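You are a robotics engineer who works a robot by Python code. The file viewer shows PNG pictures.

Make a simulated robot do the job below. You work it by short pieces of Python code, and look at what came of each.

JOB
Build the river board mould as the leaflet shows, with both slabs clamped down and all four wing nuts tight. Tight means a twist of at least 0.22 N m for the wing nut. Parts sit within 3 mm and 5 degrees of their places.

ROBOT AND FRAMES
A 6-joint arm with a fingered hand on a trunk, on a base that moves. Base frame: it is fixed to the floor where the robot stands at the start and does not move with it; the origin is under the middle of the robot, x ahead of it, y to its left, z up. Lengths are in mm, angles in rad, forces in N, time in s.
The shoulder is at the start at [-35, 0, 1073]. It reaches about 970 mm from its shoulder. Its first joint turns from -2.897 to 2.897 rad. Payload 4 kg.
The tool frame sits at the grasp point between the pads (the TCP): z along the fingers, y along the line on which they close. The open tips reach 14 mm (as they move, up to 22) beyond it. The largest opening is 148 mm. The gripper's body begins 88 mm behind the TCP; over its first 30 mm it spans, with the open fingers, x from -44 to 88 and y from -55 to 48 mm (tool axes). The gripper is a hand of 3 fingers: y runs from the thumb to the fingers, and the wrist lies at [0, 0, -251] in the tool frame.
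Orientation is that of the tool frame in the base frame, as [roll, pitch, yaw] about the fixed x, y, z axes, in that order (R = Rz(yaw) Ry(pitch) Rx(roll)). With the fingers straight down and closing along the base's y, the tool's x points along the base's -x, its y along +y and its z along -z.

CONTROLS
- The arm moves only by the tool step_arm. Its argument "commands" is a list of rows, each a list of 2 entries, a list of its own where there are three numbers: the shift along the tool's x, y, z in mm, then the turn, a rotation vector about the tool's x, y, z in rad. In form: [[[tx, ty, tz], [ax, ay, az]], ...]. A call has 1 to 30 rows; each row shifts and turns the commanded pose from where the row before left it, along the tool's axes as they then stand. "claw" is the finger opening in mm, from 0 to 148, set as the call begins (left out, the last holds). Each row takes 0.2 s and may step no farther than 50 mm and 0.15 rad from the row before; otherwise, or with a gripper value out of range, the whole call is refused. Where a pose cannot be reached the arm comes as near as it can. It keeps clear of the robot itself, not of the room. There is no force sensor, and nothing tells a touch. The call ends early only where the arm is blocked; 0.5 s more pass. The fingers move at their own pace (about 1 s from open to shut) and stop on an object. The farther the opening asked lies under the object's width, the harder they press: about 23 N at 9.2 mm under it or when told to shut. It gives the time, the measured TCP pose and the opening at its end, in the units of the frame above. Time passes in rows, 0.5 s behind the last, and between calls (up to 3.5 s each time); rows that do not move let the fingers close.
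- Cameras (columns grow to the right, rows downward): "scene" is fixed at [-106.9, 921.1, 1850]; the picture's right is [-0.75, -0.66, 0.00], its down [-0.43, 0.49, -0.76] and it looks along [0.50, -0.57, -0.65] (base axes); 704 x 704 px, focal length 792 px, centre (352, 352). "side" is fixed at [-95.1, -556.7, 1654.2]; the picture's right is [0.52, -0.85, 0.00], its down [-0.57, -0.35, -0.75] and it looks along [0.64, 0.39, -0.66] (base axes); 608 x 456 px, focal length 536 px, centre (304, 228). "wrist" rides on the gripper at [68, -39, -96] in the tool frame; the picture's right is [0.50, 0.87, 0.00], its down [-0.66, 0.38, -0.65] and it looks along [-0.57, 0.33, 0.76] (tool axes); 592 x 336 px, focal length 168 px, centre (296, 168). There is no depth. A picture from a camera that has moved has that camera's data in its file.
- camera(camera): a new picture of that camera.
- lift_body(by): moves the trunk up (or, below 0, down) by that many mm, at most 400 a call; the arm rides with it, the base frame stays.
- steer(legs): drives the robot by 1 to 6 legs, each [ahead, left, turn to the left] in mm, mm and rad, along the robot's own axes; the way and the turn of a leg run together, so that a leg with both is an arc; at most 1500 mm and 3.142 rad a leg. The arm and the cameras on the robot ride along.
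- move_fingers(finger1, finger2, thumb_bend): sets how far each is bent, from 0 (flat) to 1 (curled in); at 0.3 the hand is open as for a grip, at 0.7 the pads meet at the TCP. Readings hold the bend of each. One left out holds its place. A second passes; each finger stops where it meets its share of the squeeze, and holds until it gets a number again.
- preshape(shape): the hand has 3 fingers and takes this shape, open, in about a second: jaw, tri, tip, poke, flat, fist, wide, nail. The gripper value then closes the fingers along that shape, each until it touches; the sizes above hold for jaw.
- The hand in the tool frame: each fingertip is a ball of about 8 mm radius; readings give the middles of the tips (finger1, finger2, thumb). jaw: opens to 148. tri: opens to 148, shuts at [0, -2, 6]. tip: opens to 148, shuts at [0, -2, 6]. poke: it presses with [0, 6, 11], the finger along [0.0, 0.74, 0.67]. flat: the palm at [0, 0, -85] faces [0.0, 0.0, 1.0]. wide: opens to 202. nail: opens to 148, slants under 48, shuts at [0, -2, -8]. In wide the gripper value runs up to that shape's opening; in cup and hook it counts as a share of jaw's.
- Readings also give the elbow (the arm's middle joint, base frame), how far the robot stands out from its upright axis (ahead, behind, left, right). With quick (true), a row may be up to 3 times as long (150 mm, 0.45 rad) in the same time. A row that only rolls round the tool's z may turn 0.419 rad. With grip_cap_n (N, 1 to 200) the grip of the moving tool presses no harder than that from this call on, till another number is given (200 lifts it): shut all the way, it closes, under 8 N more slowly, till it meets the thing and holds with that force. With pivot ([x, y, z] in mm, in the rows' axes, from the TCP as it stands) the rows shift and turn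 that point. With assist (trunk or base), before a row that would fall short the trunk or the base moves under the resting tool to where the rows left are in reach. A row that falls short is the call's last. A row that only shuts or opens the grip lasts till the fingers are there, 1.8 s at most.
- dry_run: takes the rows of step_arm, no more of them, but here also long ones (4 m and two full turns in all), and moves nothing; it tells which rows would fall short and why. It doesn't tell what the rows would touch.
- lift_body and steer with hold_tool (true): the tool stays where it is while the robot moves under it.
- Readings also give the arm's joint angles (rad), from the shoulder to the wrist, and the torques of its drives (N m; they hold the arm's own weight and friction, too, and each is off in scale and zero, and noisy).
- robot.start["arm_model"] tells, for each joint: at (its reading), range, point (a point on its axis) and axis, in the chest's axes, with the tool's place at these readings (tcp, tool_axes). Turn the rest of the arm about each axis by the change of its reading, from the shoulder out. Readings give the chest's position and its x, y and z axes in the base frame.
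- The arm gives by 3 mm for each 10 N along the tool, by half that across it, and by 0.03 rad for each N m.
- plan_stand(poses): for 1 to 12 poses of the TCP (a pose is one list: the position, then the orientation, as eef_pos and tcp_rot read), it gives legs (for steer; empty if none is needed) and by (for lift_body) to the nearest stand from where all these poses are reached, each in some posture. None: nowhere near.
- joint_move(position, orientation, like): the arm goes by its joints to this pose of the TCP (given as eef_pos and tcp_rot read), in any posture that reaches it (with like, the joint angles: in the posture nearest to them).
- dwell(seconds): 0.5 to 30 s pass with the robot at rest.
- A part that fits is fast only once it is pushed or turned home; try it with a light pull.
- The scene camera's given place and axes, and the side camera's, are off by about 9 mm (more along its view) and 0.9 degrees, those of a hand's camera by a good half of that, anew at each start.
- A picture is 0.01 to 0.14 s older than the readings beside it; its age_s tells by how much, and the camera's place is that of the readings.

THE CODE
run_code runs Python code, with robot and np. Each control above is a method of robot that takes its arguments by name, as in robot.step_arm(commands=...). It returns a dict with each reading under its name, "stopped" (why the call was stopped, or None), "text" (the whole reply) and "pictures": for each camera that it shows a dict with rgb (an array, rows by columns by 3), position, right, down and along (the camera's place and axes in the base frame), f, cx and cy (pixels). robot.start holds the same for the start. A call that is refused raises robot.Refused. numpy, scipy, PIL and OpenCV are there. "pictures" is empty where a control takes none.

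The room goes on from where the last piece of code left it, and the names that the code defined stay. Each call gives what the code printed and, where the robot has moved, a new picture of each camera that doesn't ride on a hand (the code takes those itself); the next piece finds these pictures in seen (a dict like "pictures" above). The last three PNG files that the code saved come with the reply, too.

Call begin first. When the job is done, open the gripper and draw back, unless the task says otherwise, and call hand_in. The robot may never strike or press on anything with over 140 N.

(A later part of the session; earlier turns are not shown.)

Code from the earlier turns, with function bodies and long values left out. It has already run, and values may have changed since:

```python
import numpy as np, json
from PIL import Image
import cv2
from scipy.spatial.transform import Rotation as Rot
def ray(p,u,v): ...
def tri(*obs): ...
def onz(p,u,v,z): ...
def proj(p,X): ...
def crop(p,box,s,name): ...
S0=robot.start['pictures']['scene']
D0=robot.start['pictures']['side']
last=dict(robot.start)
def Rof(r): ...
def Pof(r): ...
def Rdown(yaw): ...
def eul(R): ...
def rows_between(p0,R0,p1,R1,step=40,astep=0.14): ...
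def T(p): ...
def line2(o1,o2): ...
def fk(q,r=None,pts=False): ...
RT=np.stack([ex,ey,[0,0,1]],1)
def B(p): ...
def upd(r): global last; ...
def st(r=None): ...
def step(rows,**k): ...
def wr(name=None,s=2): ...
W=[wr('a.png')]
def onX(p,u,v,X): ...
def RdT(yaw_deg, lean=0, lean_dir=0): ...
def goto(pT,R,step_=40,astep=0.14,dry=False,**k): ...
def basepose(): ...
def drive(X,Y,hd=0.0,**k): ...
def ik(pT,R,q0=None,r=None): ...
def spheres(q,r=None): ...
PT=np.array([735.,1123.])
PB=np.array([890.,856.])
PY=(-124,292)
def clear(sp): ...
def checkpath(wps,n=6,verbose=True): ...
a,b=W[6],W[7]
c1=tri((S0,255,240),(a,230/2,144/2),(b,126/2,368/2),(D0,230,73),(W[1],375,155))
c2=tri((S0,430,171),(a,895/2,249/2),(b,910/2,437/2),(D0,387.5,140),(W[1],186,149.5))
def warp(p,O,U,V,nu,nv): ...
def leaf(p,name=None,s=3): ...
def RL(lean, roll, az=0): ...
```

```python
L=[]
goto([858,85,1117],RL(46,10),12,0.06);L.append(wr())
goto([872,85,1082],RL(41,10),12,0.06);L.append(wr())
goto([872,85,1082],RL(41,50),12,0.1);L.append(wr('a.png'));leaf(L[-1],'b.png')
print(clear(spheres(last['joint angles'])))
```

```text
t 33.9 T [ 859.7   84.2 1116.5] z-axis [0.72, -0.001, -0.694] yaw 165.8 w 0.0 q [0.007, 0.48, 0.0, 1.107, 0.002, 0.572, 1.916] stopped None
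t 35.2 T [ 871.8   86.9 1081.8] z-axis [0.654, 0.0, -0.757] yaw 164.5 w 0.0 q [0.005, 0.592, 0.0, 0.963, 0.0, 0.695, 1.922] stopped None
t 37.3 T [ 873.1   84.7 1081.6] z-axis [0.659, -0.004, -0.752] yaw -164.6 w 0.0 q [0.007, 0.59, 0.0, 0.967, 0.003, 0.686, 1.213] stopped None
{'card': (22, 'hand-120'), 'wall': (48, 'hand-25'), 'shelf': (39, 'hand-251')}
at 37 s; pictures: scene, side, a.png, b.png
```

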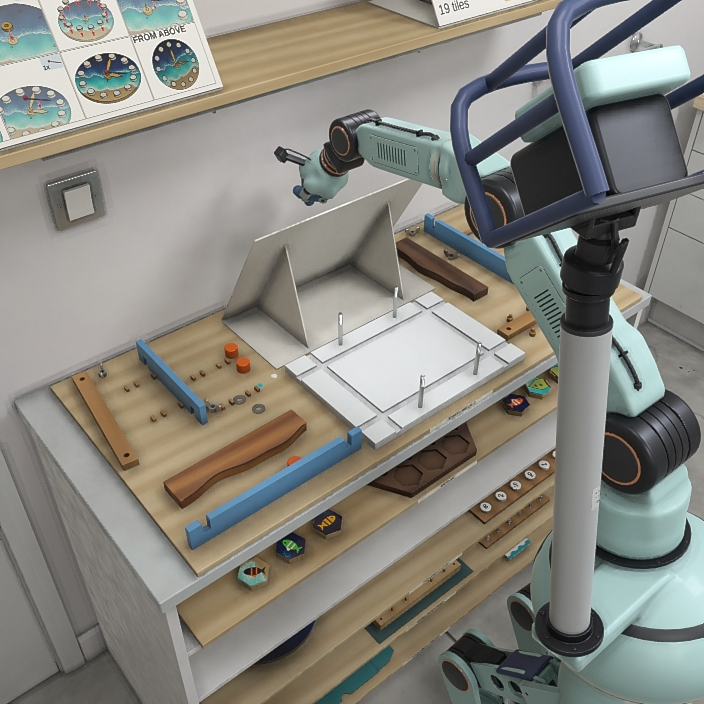

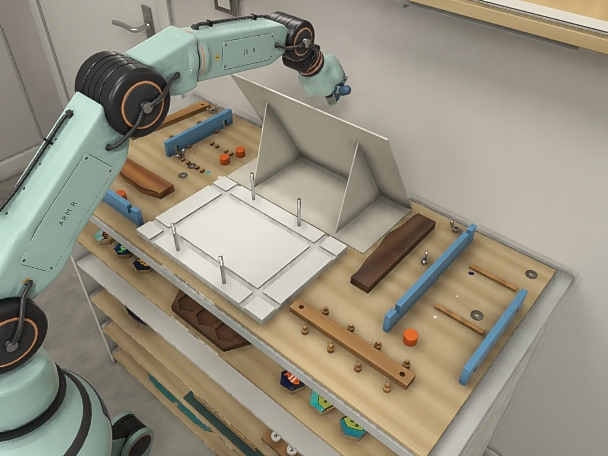

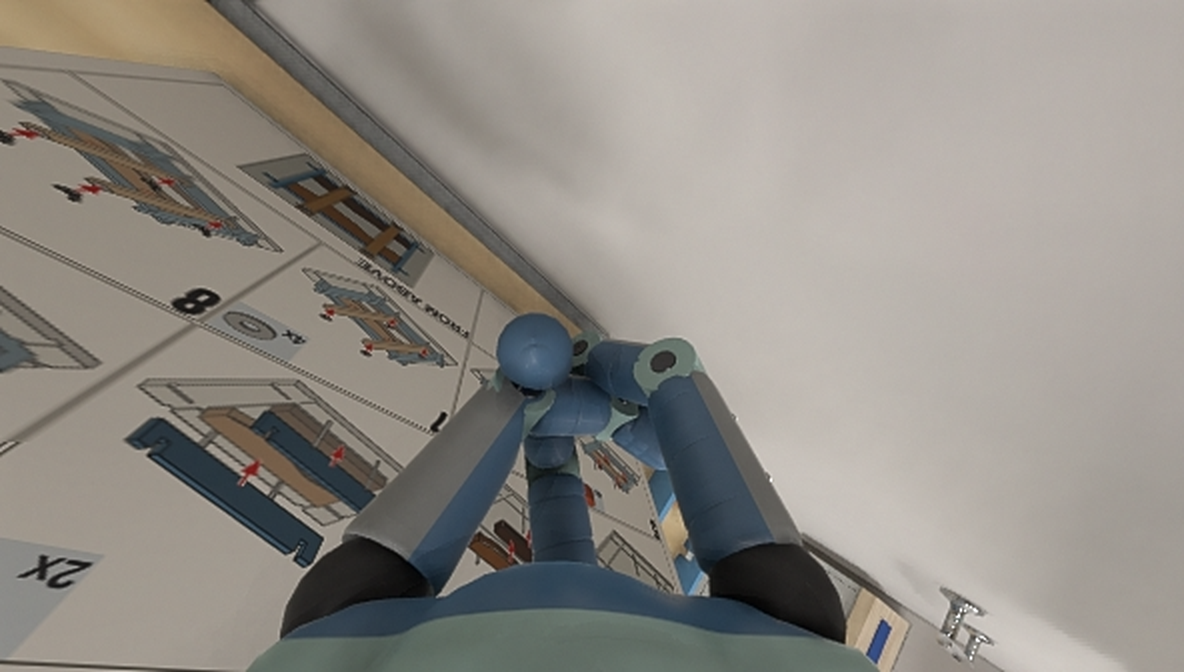

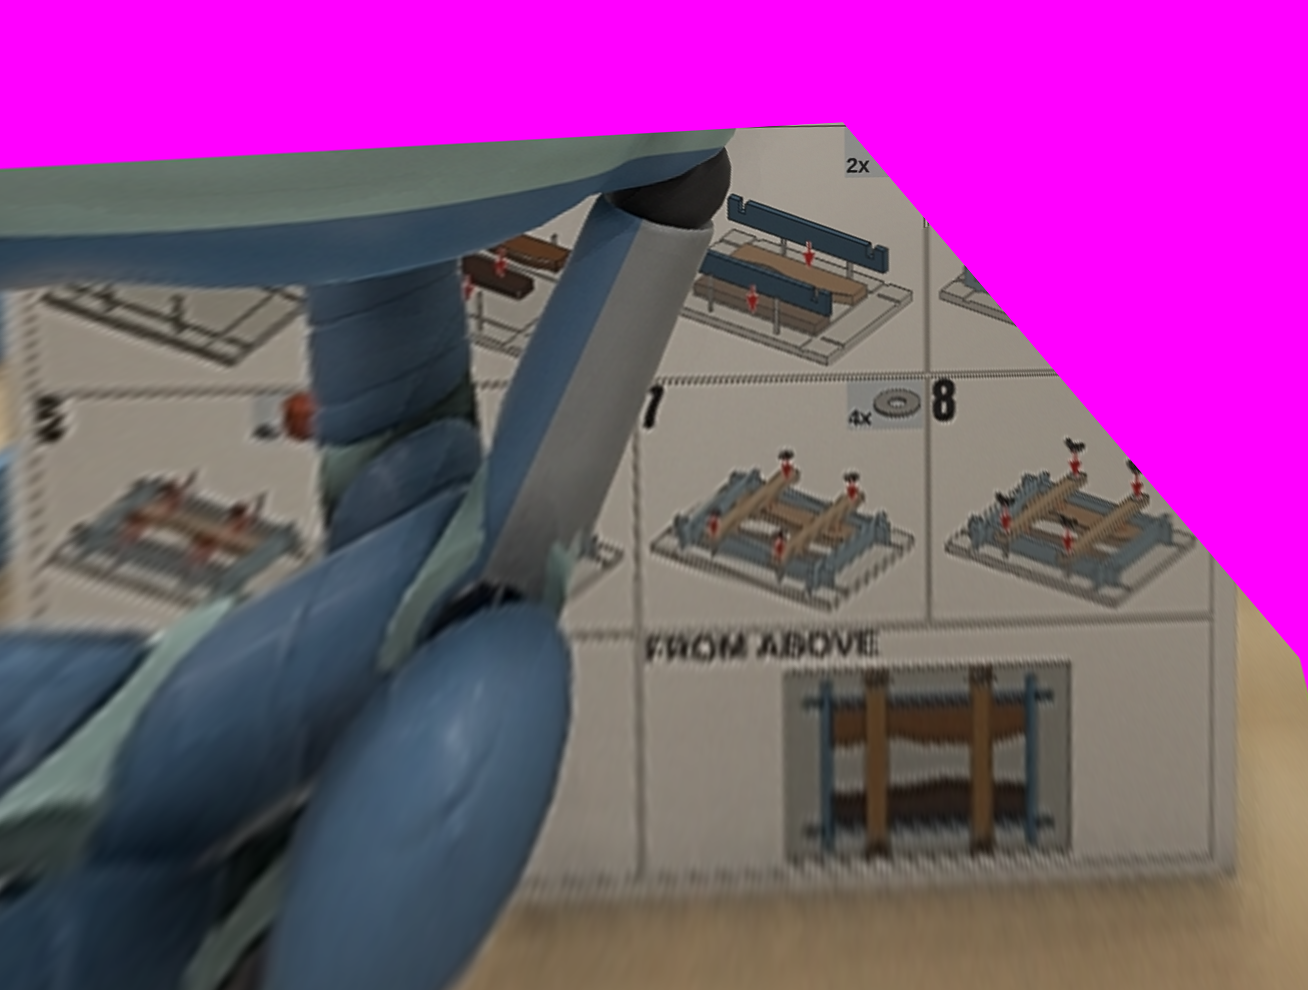

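```python
def leafc(p,box,name,s=5):
    sl=np.array([PB[0]-PT[0],0,PB[1]-PT[1]]);sl/=np.linalg.norm(sl)
    u0,v0,u1,v1=box
    im=warp(p,B(np.array([PT[0],PY[0]-10+u0,PT[1]])+(v0-10)*sl),B([0,1,0])/s,B(sl)/s,int((u1-u0)*s),int((v1-v0)*s))
    im=np.clip(im*1.5,0,255).astype(np.uint8)
    if name: Image.fromarray(im).save(name)
    return im
goto([874,-20,1084],RL(41,50),15);L.append(wr());leafc(L[-1],(90,30,330,220),'a.png')
goto([874,-110,1084],RL(41,50),15);L.append(wr());leafc(L[-1],(0,30,240,220),'b.png')
```

```text
t 39.2 T [ 871.9  -20.  1082.6] z-axis [0.652, 0.003, -0.758] yaw -164.5 w 0.0 q [0.188, 0.635, 0.0, 0.883, 0.216, 0.754, 0.948] stopped None
t 41.1 T [ 874.8 -108.8 1083.9] z-axis [0.656, -0.002, -0.755] yaw -164.7 w 0.0 q [0.326, 0.75, 0.0, 0.674, 0.325, 0.871, 0.808] stopped None
at 41 s; pictures: scene, side, a.png, b.png
```

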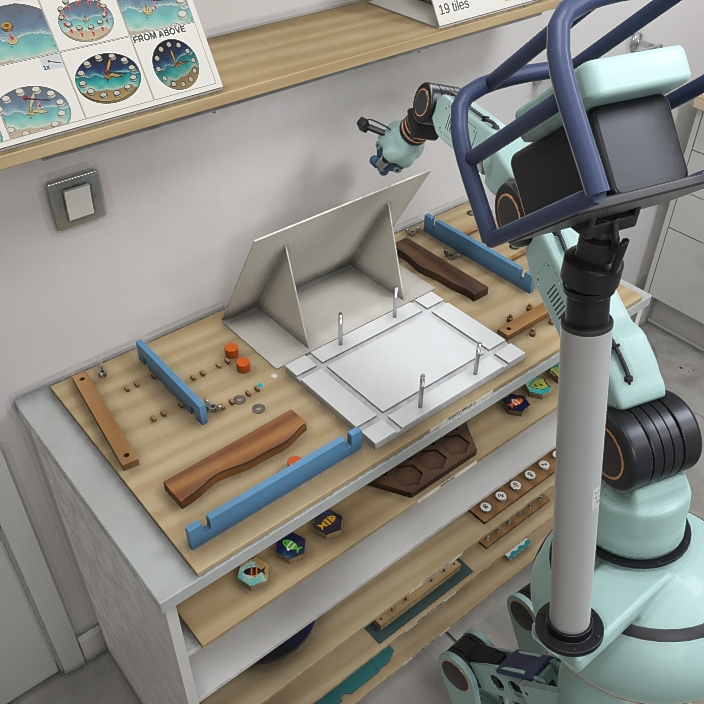

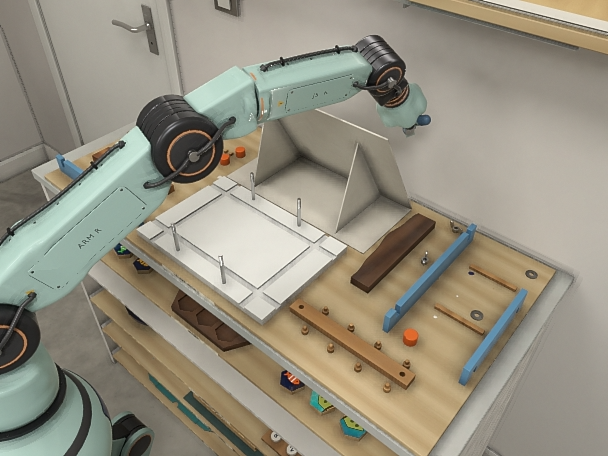

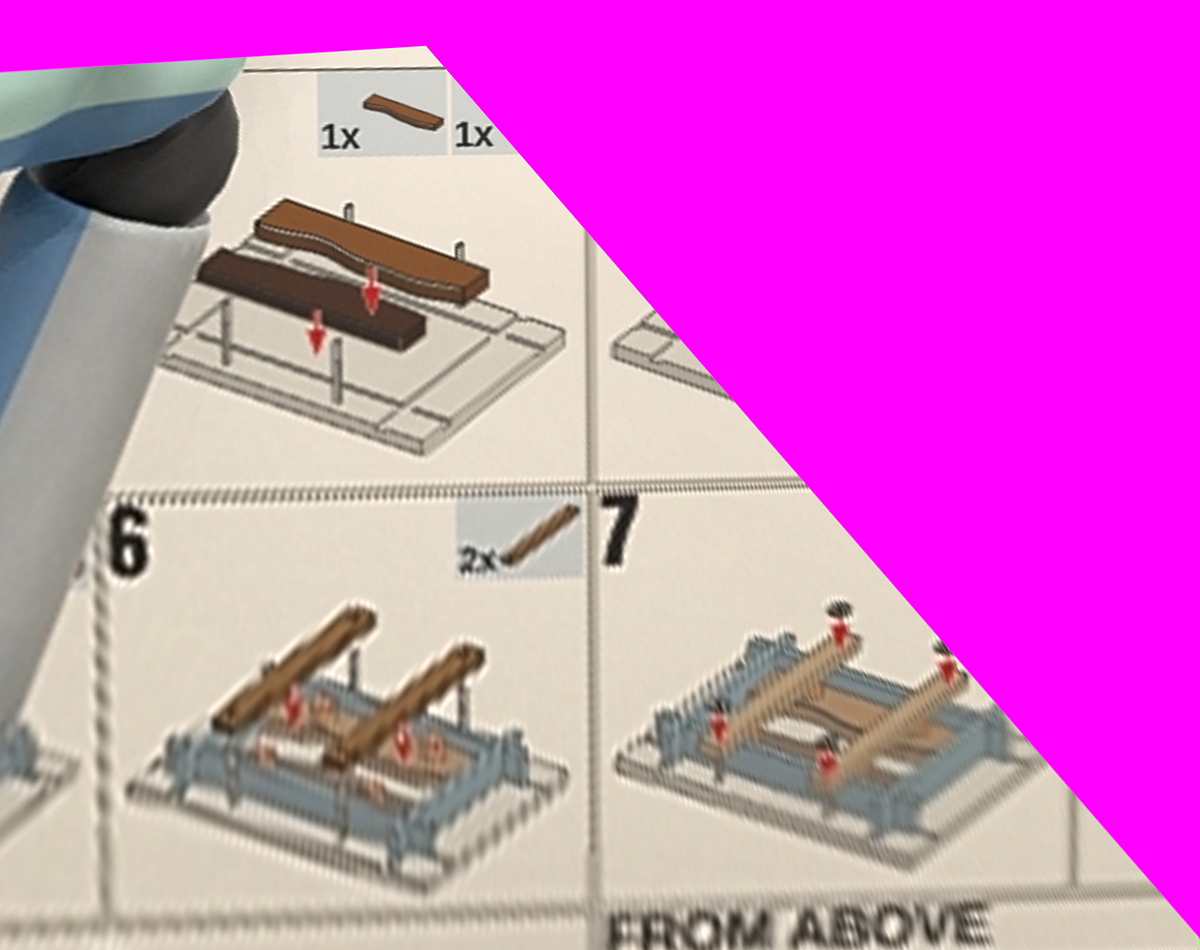

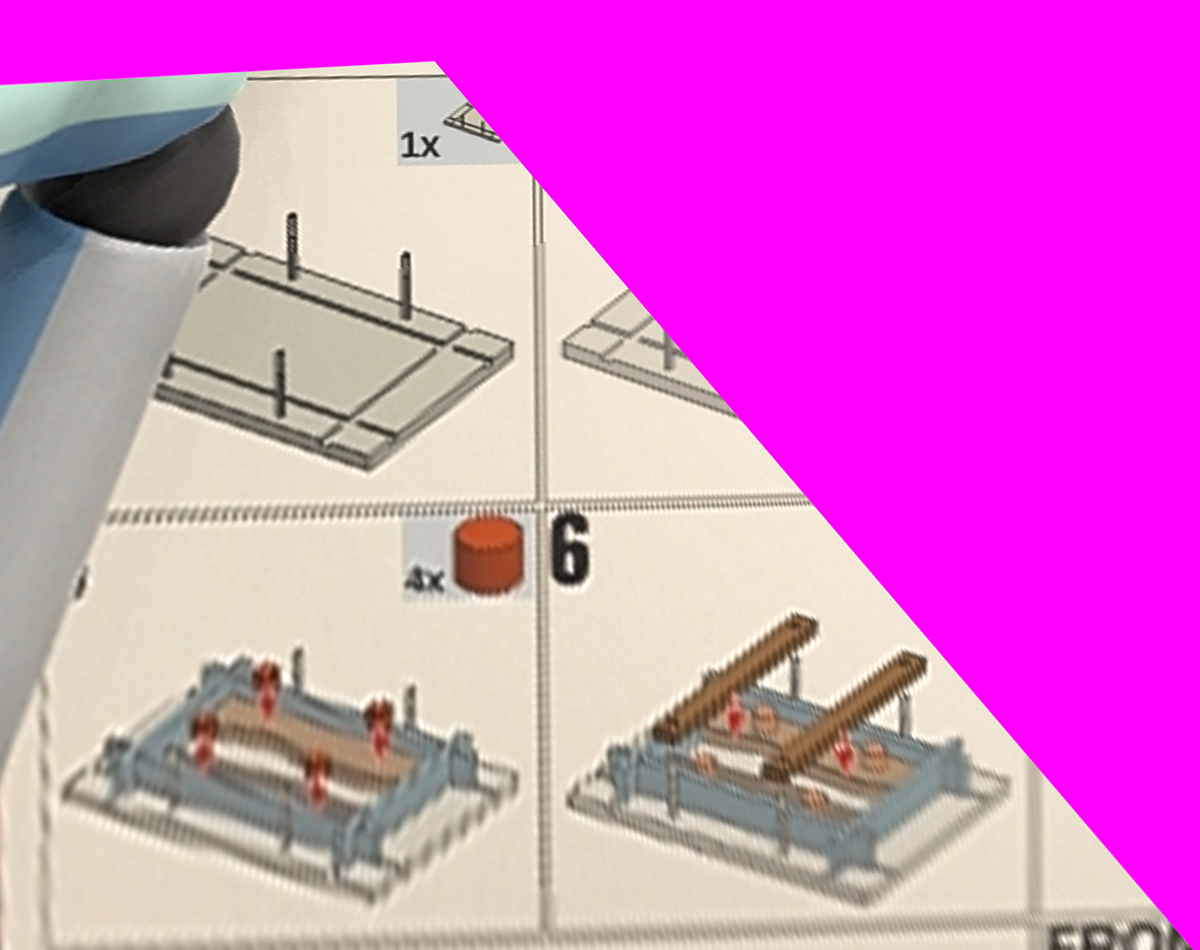

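```python
checkpath([([885,-110,1045],RL(37,55)),([892,-110,1020],RL(36,60)),([892,0,1020],RL(36,60)),([892,120,1020],RL(36,60)),([892,200,1020],RL(36,60))])
```

```text
[ 885. -110. 1045.] err 0.0 {'card': (21, 'hand-120'), 'wall': (35, 'hand-25'), 'shelf': (41, 'hand-251')} [0.32, 0.88, 0.0, 0.5, 0.27, 0.98, 0.77] cam [ 863.3  -45.9 1148.8]
[ 892. -110. 1020.] err 0.0 {'card': (17, 'hand-120'), 'wall': (28, 'hand-25'), 'shelf': (68, 'hand-251')} [0.31, 0.96, 0.0, 0.4, 0.26, 1.01, 0.69] cam [ 867.4  -42.2 1120.8]
[ 892.    0. 1020.] err 0.0 {'card': (17, 'hand-120'), 'wall': (28, 'hand-25'), 'shelf': (86, 'fore')} [0.14, 0.78, 0.0, 0.74, 0.14, 0.82, 0.86] cam [ 867.4   67.8 1120.8]
[ 892.  120. 1020.] err 0.0 {'card': (17, 'hand-120'), 'wall': (28, 'hand-25'), 'shelf': (85, 'fore')} [-0.05, 0.76, 0.0, 0.79, -0.05, 0.79, 1.12] cam [ 867.4  187.8 1120.8]
[ 892.  200. 1020.] err 0.0 {'card': (17, 'hand-120'), 'wall': (28, 'hand-25'), 'shelf': (85, 'fore')} [-0.17, 0.81, 0.0, 0.7, -0.17, 0.84, 1.29] cam [ 867.4  267.8 1120.8]
at 41 s; pictures: none, as the robot has not moved
```

```python
goto([885,-110,1047],RL(38,55),10,0.05);L.append(wr())
goto([891,-110,1024],RL(37,60),8,0.05);L.append(wr());leafc(L[-1],(0,110,220,310),'a.png',6)
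for y in (-85,-60,-35,-10):
    goto([891,y,1024],RL(37,60),12,0.05);L.append(wr())
leafc(L[-1],(100,110,320,310),'b.png',6);print(len(L))
```

```text
t 42.4 T [ 884.4 -112.  1047.1] z-axis [0.614, 0.003, -0.789] yaw -159.8 w 0.0 q [0.319, 0.867, 0.0, 0.527, 0.293, 0.951, 0.75] stopped None
t 43.7 T [ 890.9 -108.2 1025.3] z-axis [0.609, 0.002, -0.793] yaw -155.1 w 0.0 q [0.307, 0.915, 0.0, 0.49, 0.276, 0.944, 0.674] stopped None
t 44.6 T [ 892.3  -86.2 1022.5] z-axis [0.6, -0.005, -0.8] yaw -155.6 w 0.0 q [0.271, 0.88, 0.0, 0.56, 0.237, 0.911, 0.723] stopped None
t 45.7 T [ 890.6  -61.1 1023.8] z-axis [0.6, -0.001, -0.8] yaw -155.1 w 0.0 q [0.236, 0.831, 0.0, 0.649, 0.22, 0.866, 0.742] stopped None
t 46.8 T [ 891.9  -35.7 1025.1] z-axis [0.605, 0.004, -0.796] yaw -155.4 w 0.0 q [0.199, 0.799, 0.0, 0.709, 0.201, 0.826, 0.78] stopped None
t 47.9 T [ 889.3   -9.6 1022.6] z-axis [0.598, 0.001, -0.801] yaw -155.0 w 0.0 q [0.155, 0.77, 0.0, 0.766, 0.154, 0.796, 0.834] stopped None
11
at 48 s; pictures: scene, side, a.png, b.png
```

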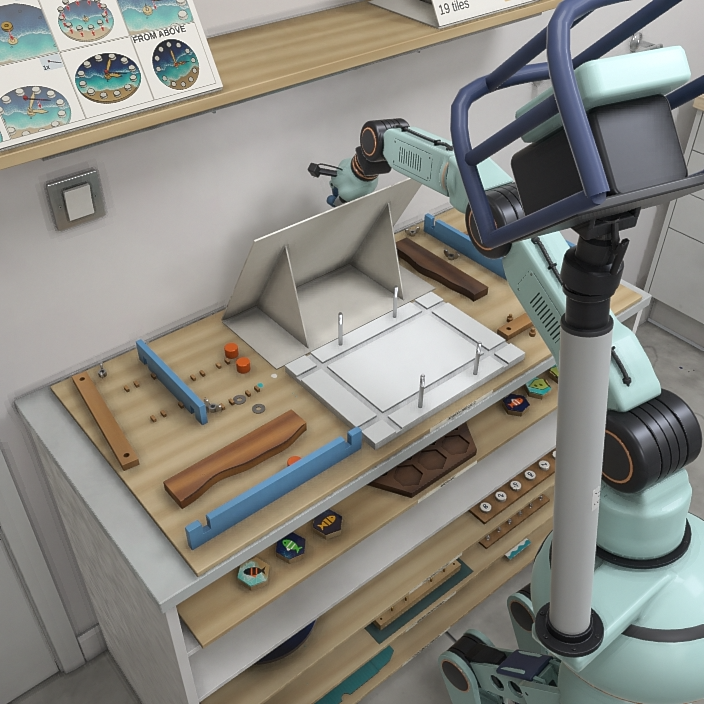

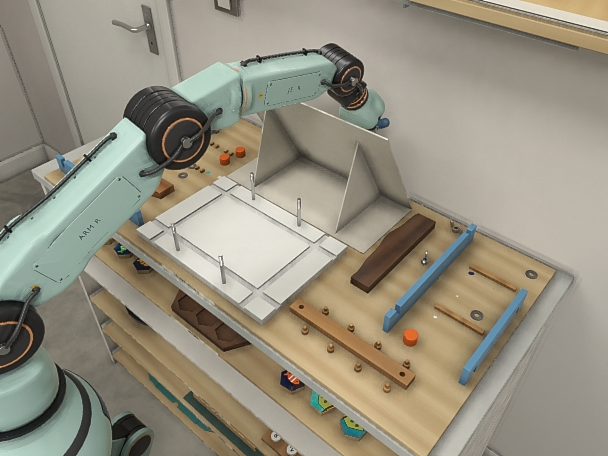

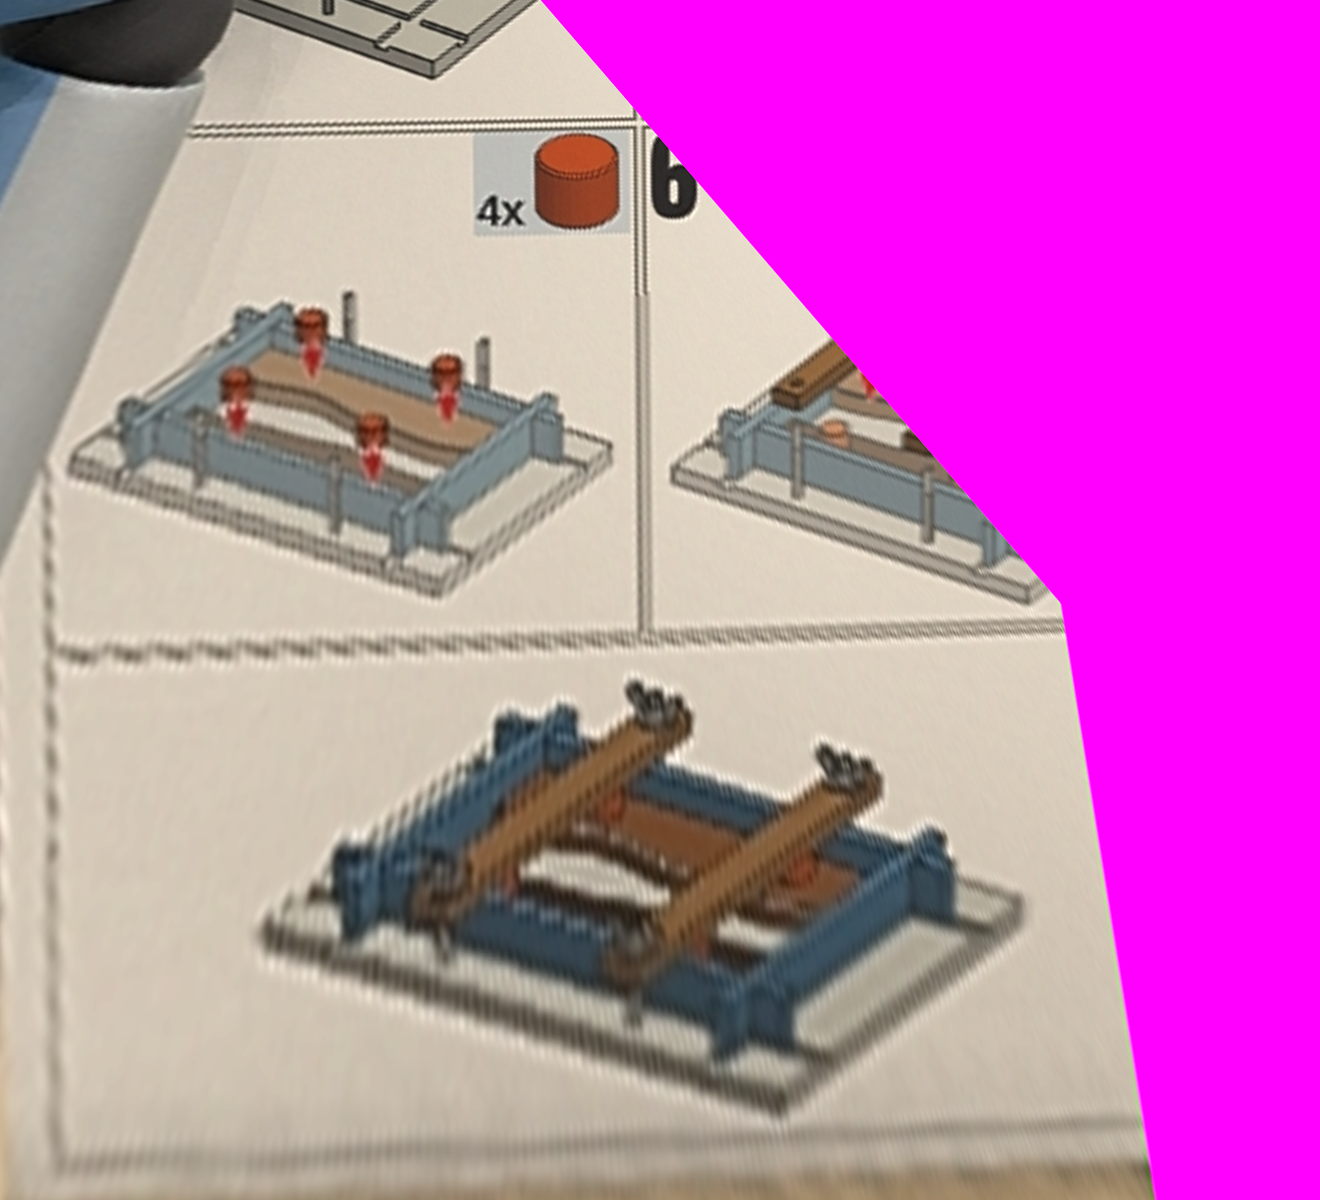

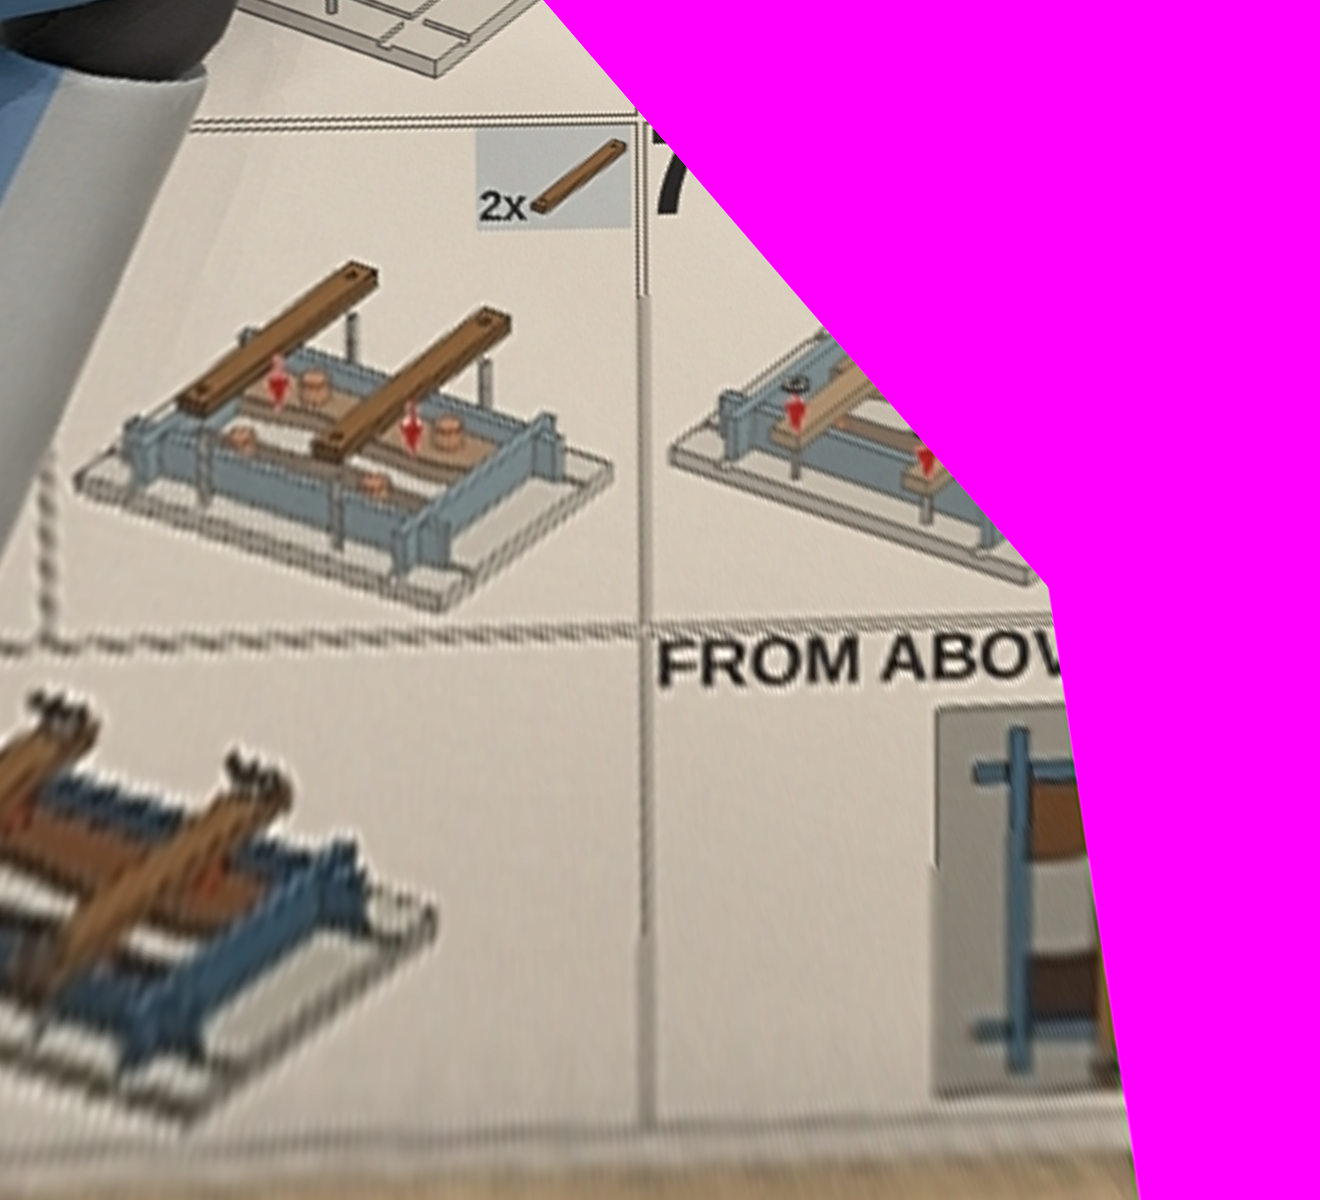

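```python
for y in (30,70,100,130,160):
    goto([891,y,1024],RL(37,60),15,0.05);L.append(wr())
leafc(L[-2],(210,110,430,310),'a.png',6);leafc(L[9],(105,130,215,220),'b.png',12);print(len(L))
```

```text
t 49.1 T [ 891.3   30.6 1023.8] z-axis [0.598, 0.0, -0.801] yaw -155.1 w 0.0 q [0.093, 0.756, 0.0, 0.787, 0.091, 0.78, 0.923] stopped None
t 50.2 T [ 890.2   71.  1026. ] z-axis [0.606, -0.004, -0.796] yaw -155.7 w 0.0 q [0.026, 0.738, 0.0, 0.82, 0.017, 0.752, 1.025] stopped None
t 51.1 T [ 892.7   99.4 1024. ] z-axis [0.605, -0.003, -0.796] yaw -155.2 w 0.0 q [-0.016, 0.749, 0.0, 0.806, -0.021, 0.757, 1.073] stopped None
t 52.2 T [ 891.4  128.7 1024.6] z-axis [0.599, 0.005, -0.801] yaw -155.1 w 0.0 q [-0.063, 0.747, 0.0, 0.805, -0.063, 0.77, 1.14] stopped None
t 53.3 T [ 890.3  160.4 1021.7] z-axis [0.599, 0.006, -0.801] yaw -155.0 w 0.0 q [-0.112, 0.757, 0.0, 0.791, -0.113, 0.777, 1.21] stopped None
16
at 53 s; pictures: scene, side, a.png, b.png
```

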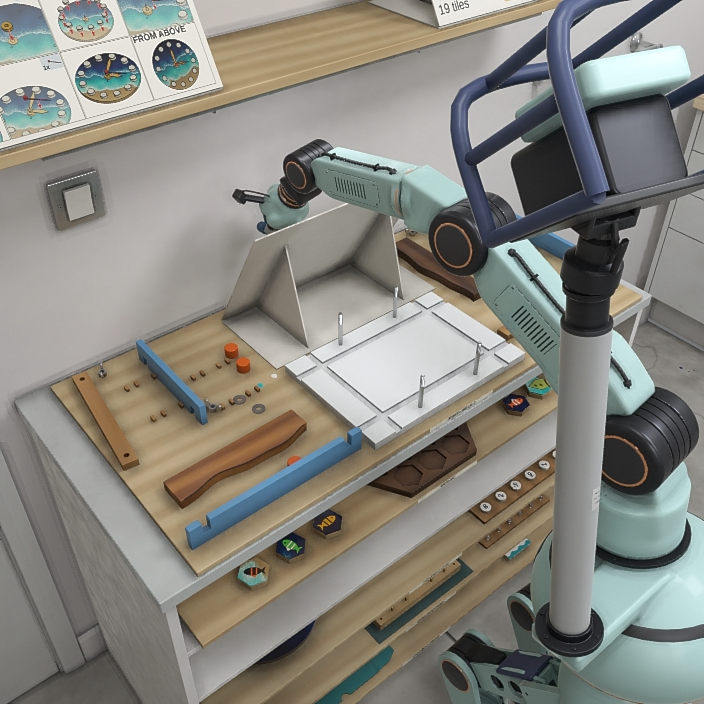

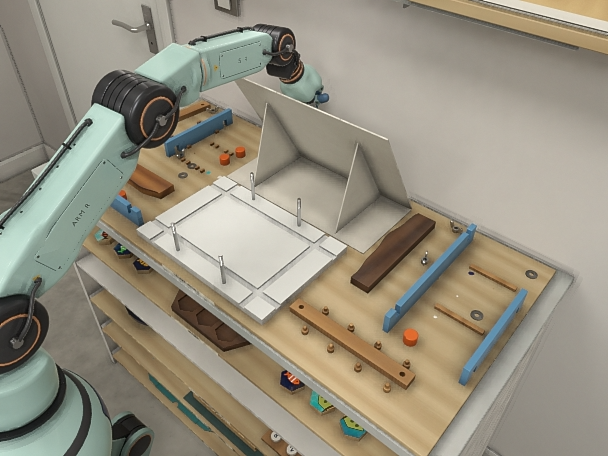

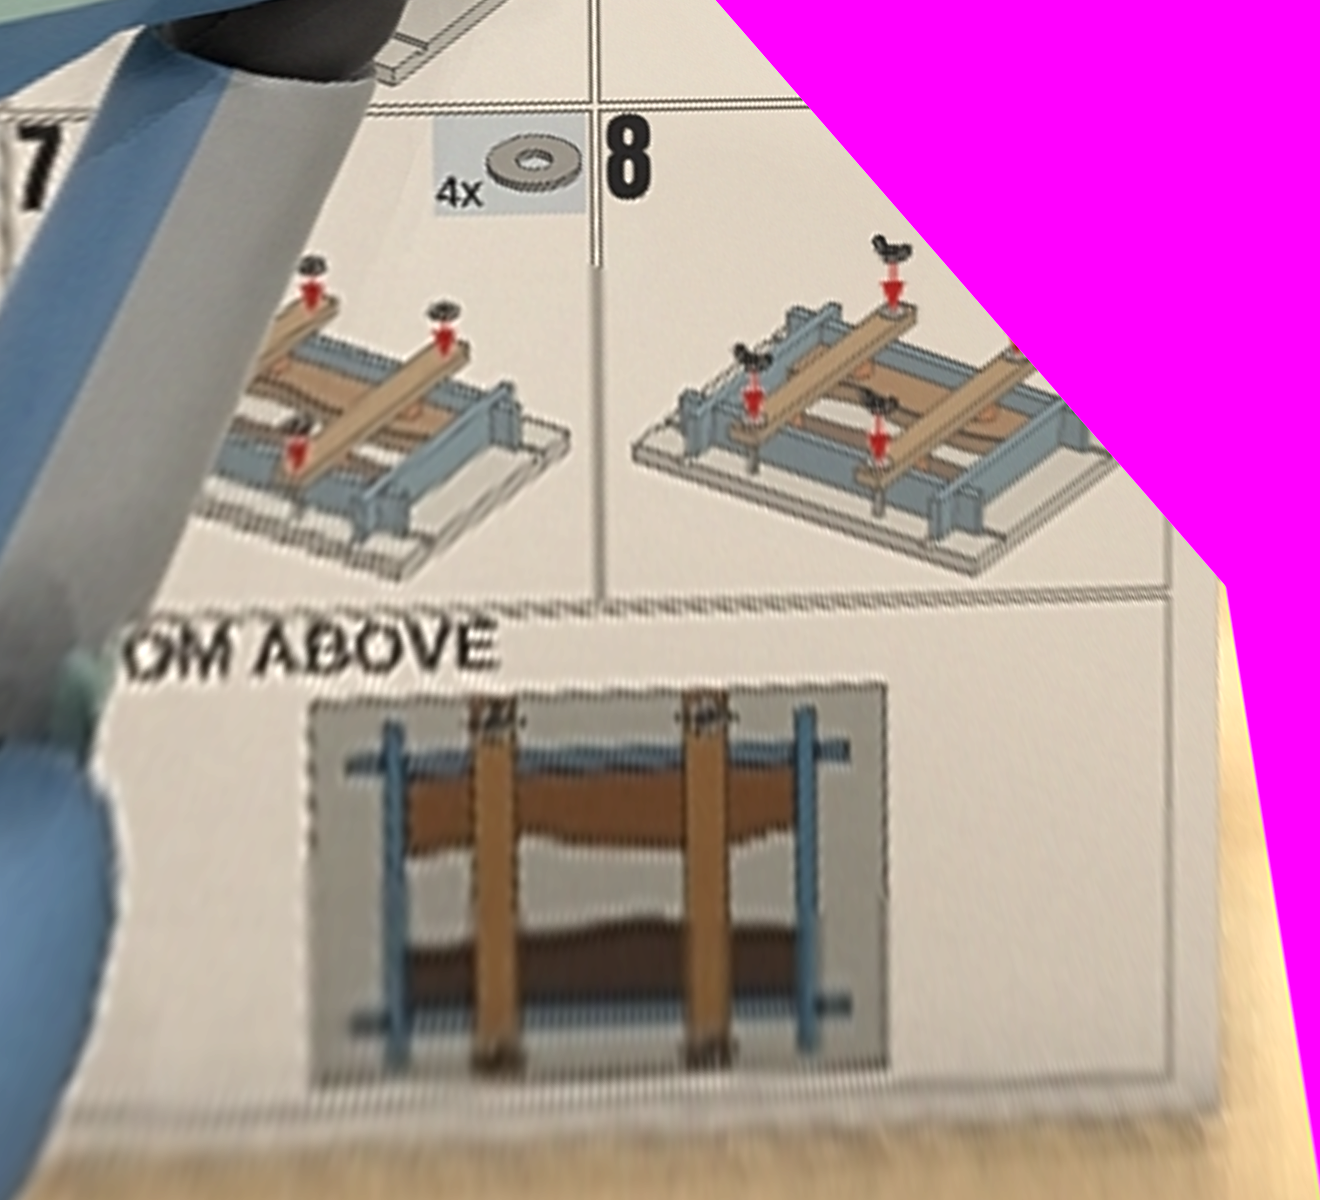

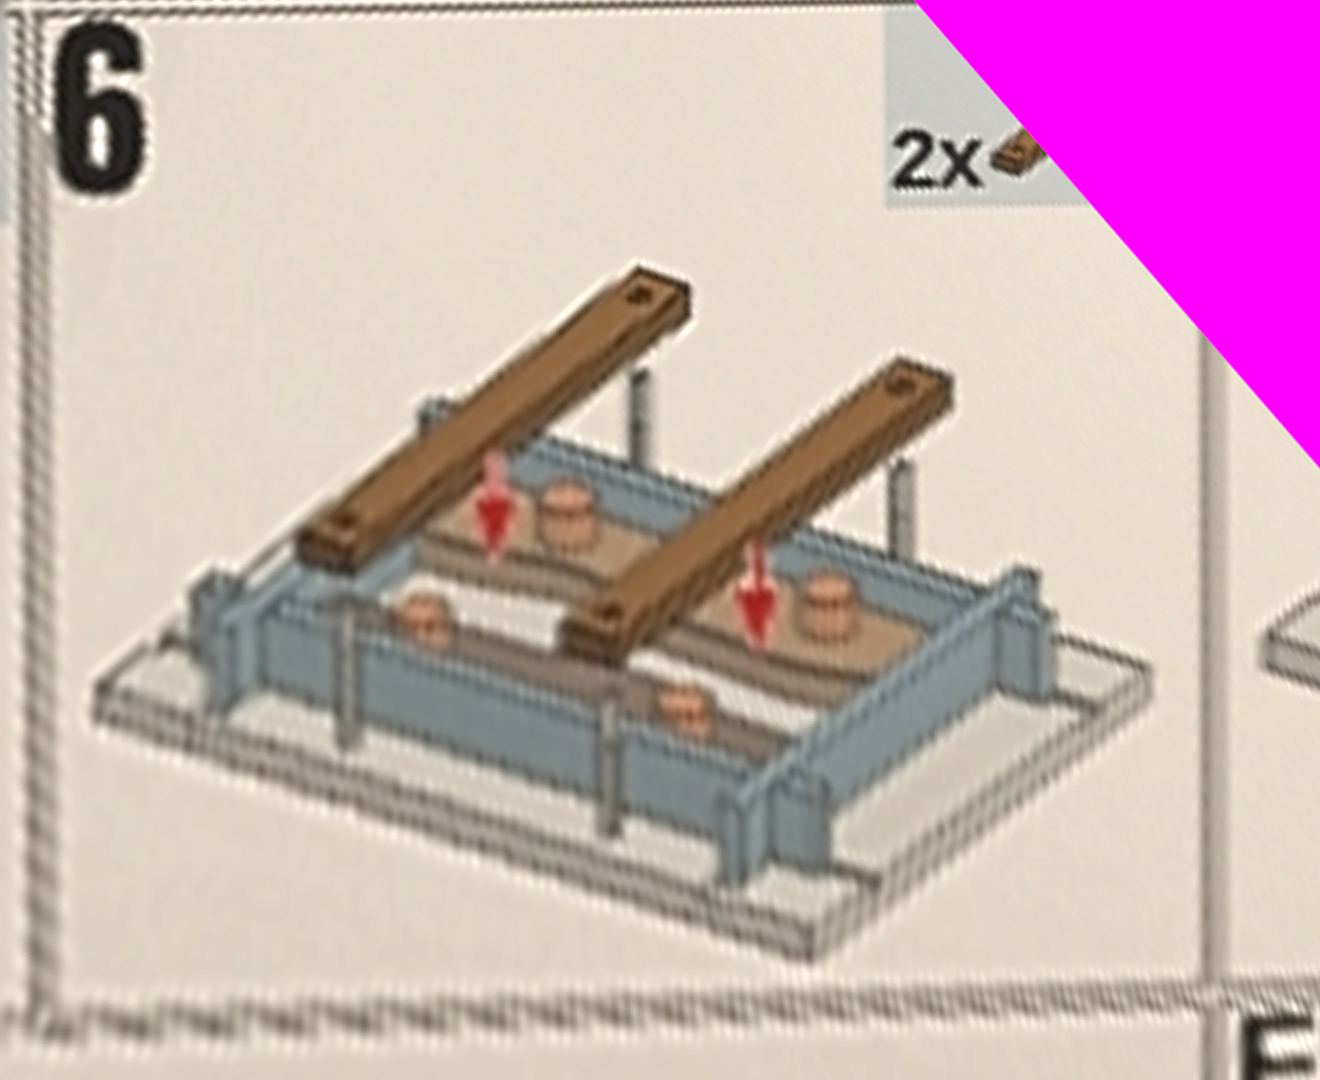

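```python
goto([885,165,1047],RL(38,55),10,0.05)
goto([874,170,1084],RL(41,50),12,0.05);L.append(wr());leafc(L[-1],(300,30,430,140),'a.png',9)
goto([858,100,1117],RL(46,30),15,0.07);L.append(wr());leafc(L[-1],(200,20,430,140),'b.png',6)
goto([825,85,1162],RL(57,10),15,0.07)
goto([760,85,1184],RL(59,10),20)
goto([640,85,1190],RL(50,10),25)
import pickle
pickle.dump((W,L),open('pics.pkl','wb'))
```

```text
t 54.4 T [ 882.6  165.3 1048.5] z-axis [0.62, -0.008, -0.785] yaw -160.3 w 0.0 q [-0.129, 0.703, 0.0, 0.831, -0.154, 0.771, 1.337] stopped None
t 55.7 T [ 874.3  171.5 1082.6] z-axis [0.654, 0.0, -0.757] yaw -164.3 w 0.0 q [-0.14, 0.628, 0.0, 0.892, -0.169, 0.74, 1.433] stopped None
t 57.4 T [ 858.4  100.3 1118.5] z-axis [0.719, -0.004, -0.695] yaw 179.7 w 0.0 q [-0.021, 0.48, 0.0, 1.103, -0.044, 0.579, 1.625] stopped None
t 59.1 T [ 825.2   84.3 1159.8] z-axis [0.84, 0.009, -0.543] yaw 169.2 w 0.0 q [0.012, 0.284, 0.0, 1.414, 0.061, 0.267, 1.862] stopped None
t 60.4 T [ 761.4   86.2 1185.3] z-axis [0.856, -0.004, -0.517] yaw 169.2 w 0.0 q [0.003, 0.091, 0.0, 1.655, -0.026, 0.19, 1.948] stopped None
t 61.9 T [ 637.6   84.4 1189.8] z-axis [0.77, -0.005, -0.638] yaw 166.9 w 0.0 q [0.007, -0.194, 0.0, 1.906, -0.009, 0.37, 1.923] stopped None
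at 62 s; pictures: scene, side, a.png, b.png
```

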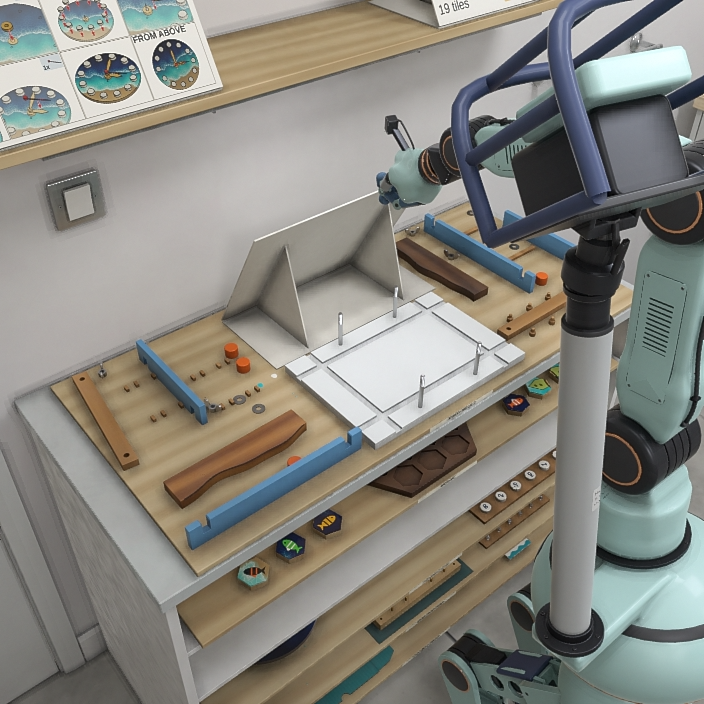

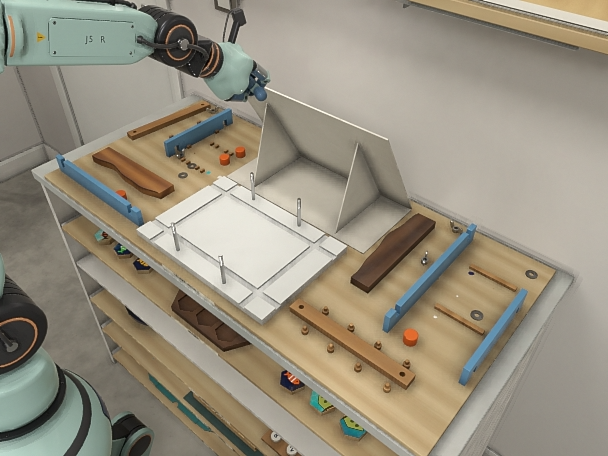

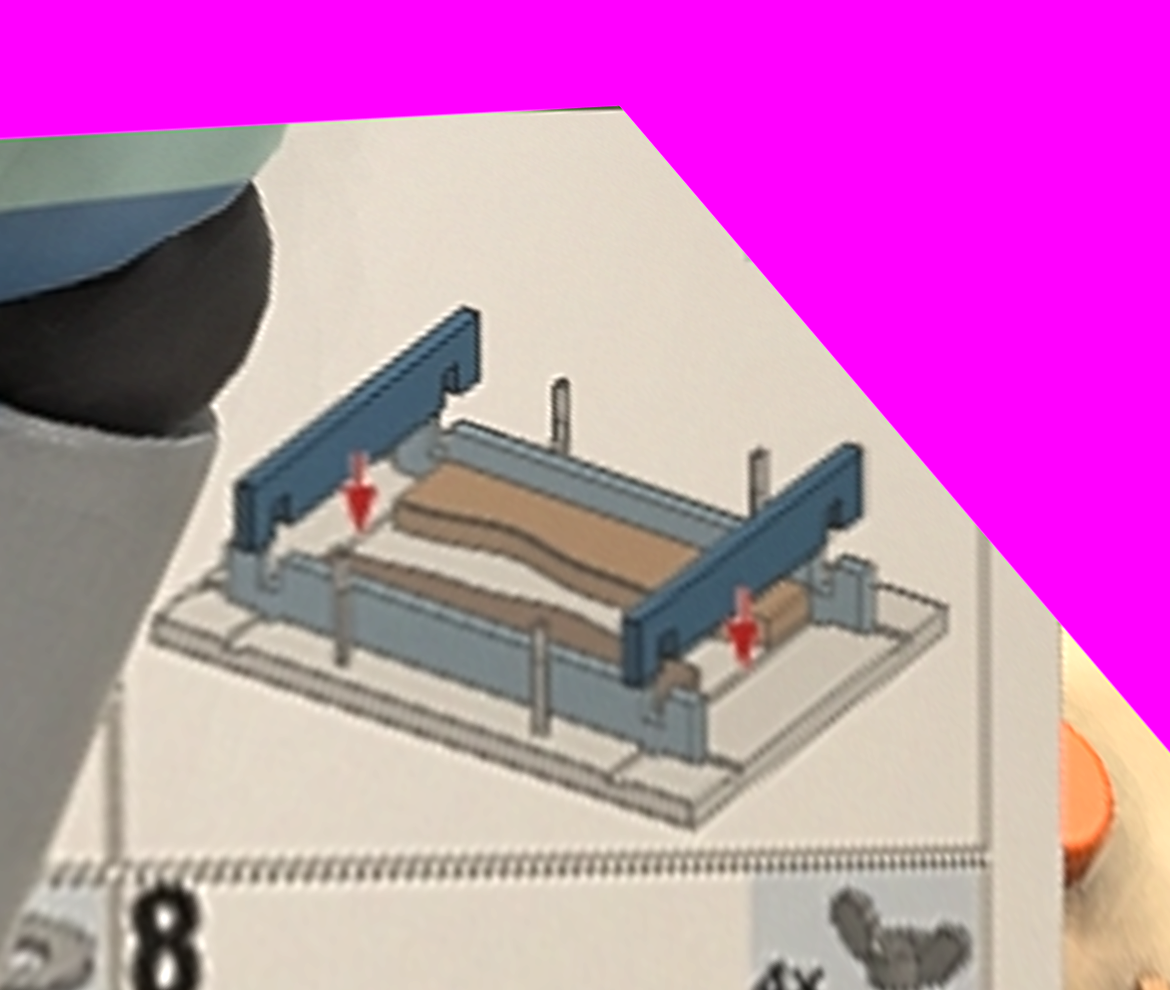

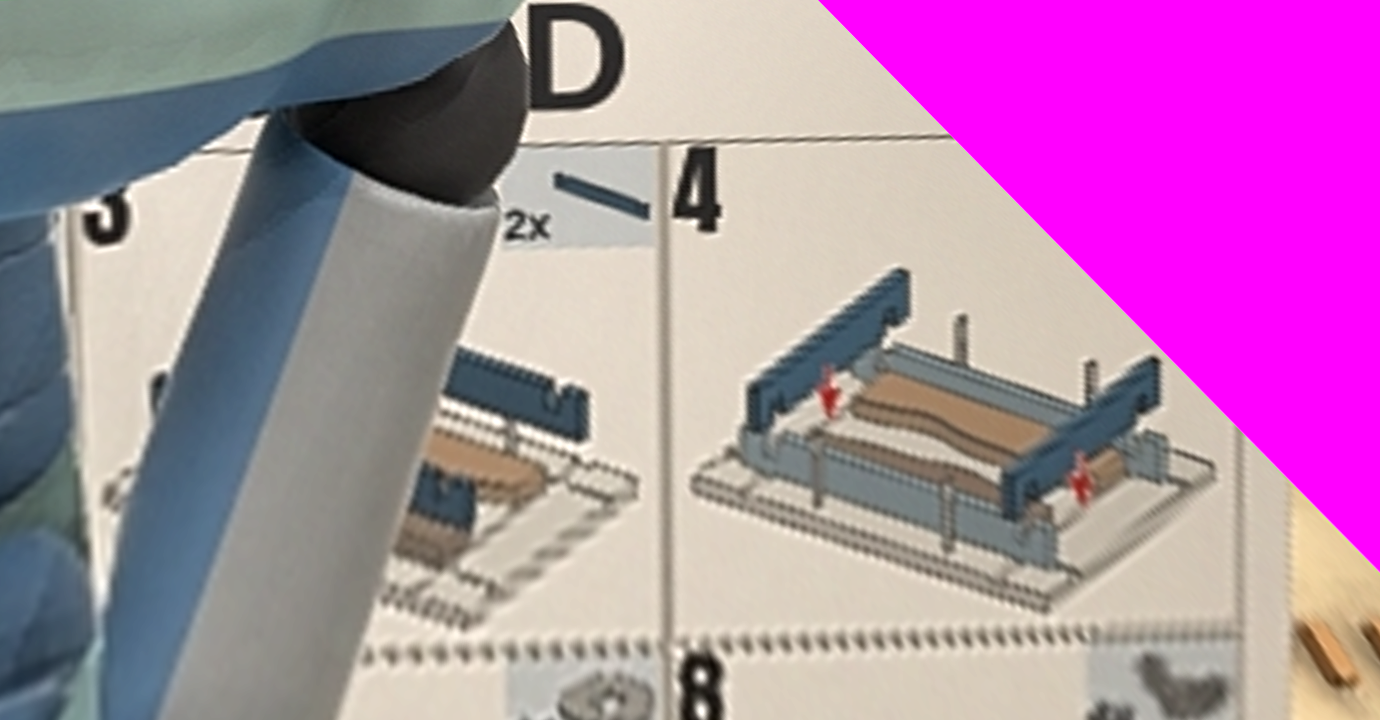

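```python
goto([540,85,1170],RL(25,30),30)
goto([520,85,1050],RdT(-90),30)
ims=[]
for sh,cl in (('jaw',40),('jaw',0),('tip',20),('nail',34),('nail',10),('tri',20)):
    upd(robot.preshape(shape=sh));r=step([[[0,0,0],[0,0,0]]]*2,claw=cl)
    print(sh,cl,r['width'],r['bend'],r['fingertips'],r['eef_pos'],r['tcp_rot'])
    p=wr();D=r['pictures']['side'];uv=proj(D,Pof(r)).astype(int)
    a=Image.fromarray(p['rgb']).crop((146,60,446,336)).resize((450,414),Image.LANCZOS)
    b=Image.fromarray(D['rgb']).crop((uv[0]-45,uv[1]-75,uv[0]+45,uv[1]+15)).resize((414,414),Image.LANCZOS)
    ims.append(np.hstack([np.array(a),np.array(b)]))
Image.fromarray(np.vstack([np.hstack(ims[i:i+2]) for i in (0,2,4)])).save('a.png')
```

```text
t 63.2 T [ 540.    84.5 1169.3] z-axis [0.421, 0.003, -0.907] yaw 180.0 w 0.0 q [0.012, -0.239, 0.0, 1.815, 0.01, 0.951, 1.56] stopped None
t 66.1 T [ 519.6   84.9 1051.1] z-axis [0.003, 0.001, -1.0] yaw -90.0 w 0.0 q [0.005, 0.031, 0.0, 1.772, 0.0, 1.155, 0.0] stopped None
jaw 40 39.0 [0.59, 0.6, 0.6] [[23.9, 13.7, 5.9], [-24.0, 14.4, 5.8], [-0.1, -27.0, 6.6]] [526.8, -5.6, 1051.3] [3.137, 0.0, 1.394]
Traceback (most recent call last):
  File "code23", line 8, in <module>
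    p=wr();D=r['pictures']['side'];uv=proj(D,Pof(r)).astype(int)
             ~~~~~~~~~~~~~^^^^^^^^
KeyError: 'side'
at 70 s; pictures: scene, side
```

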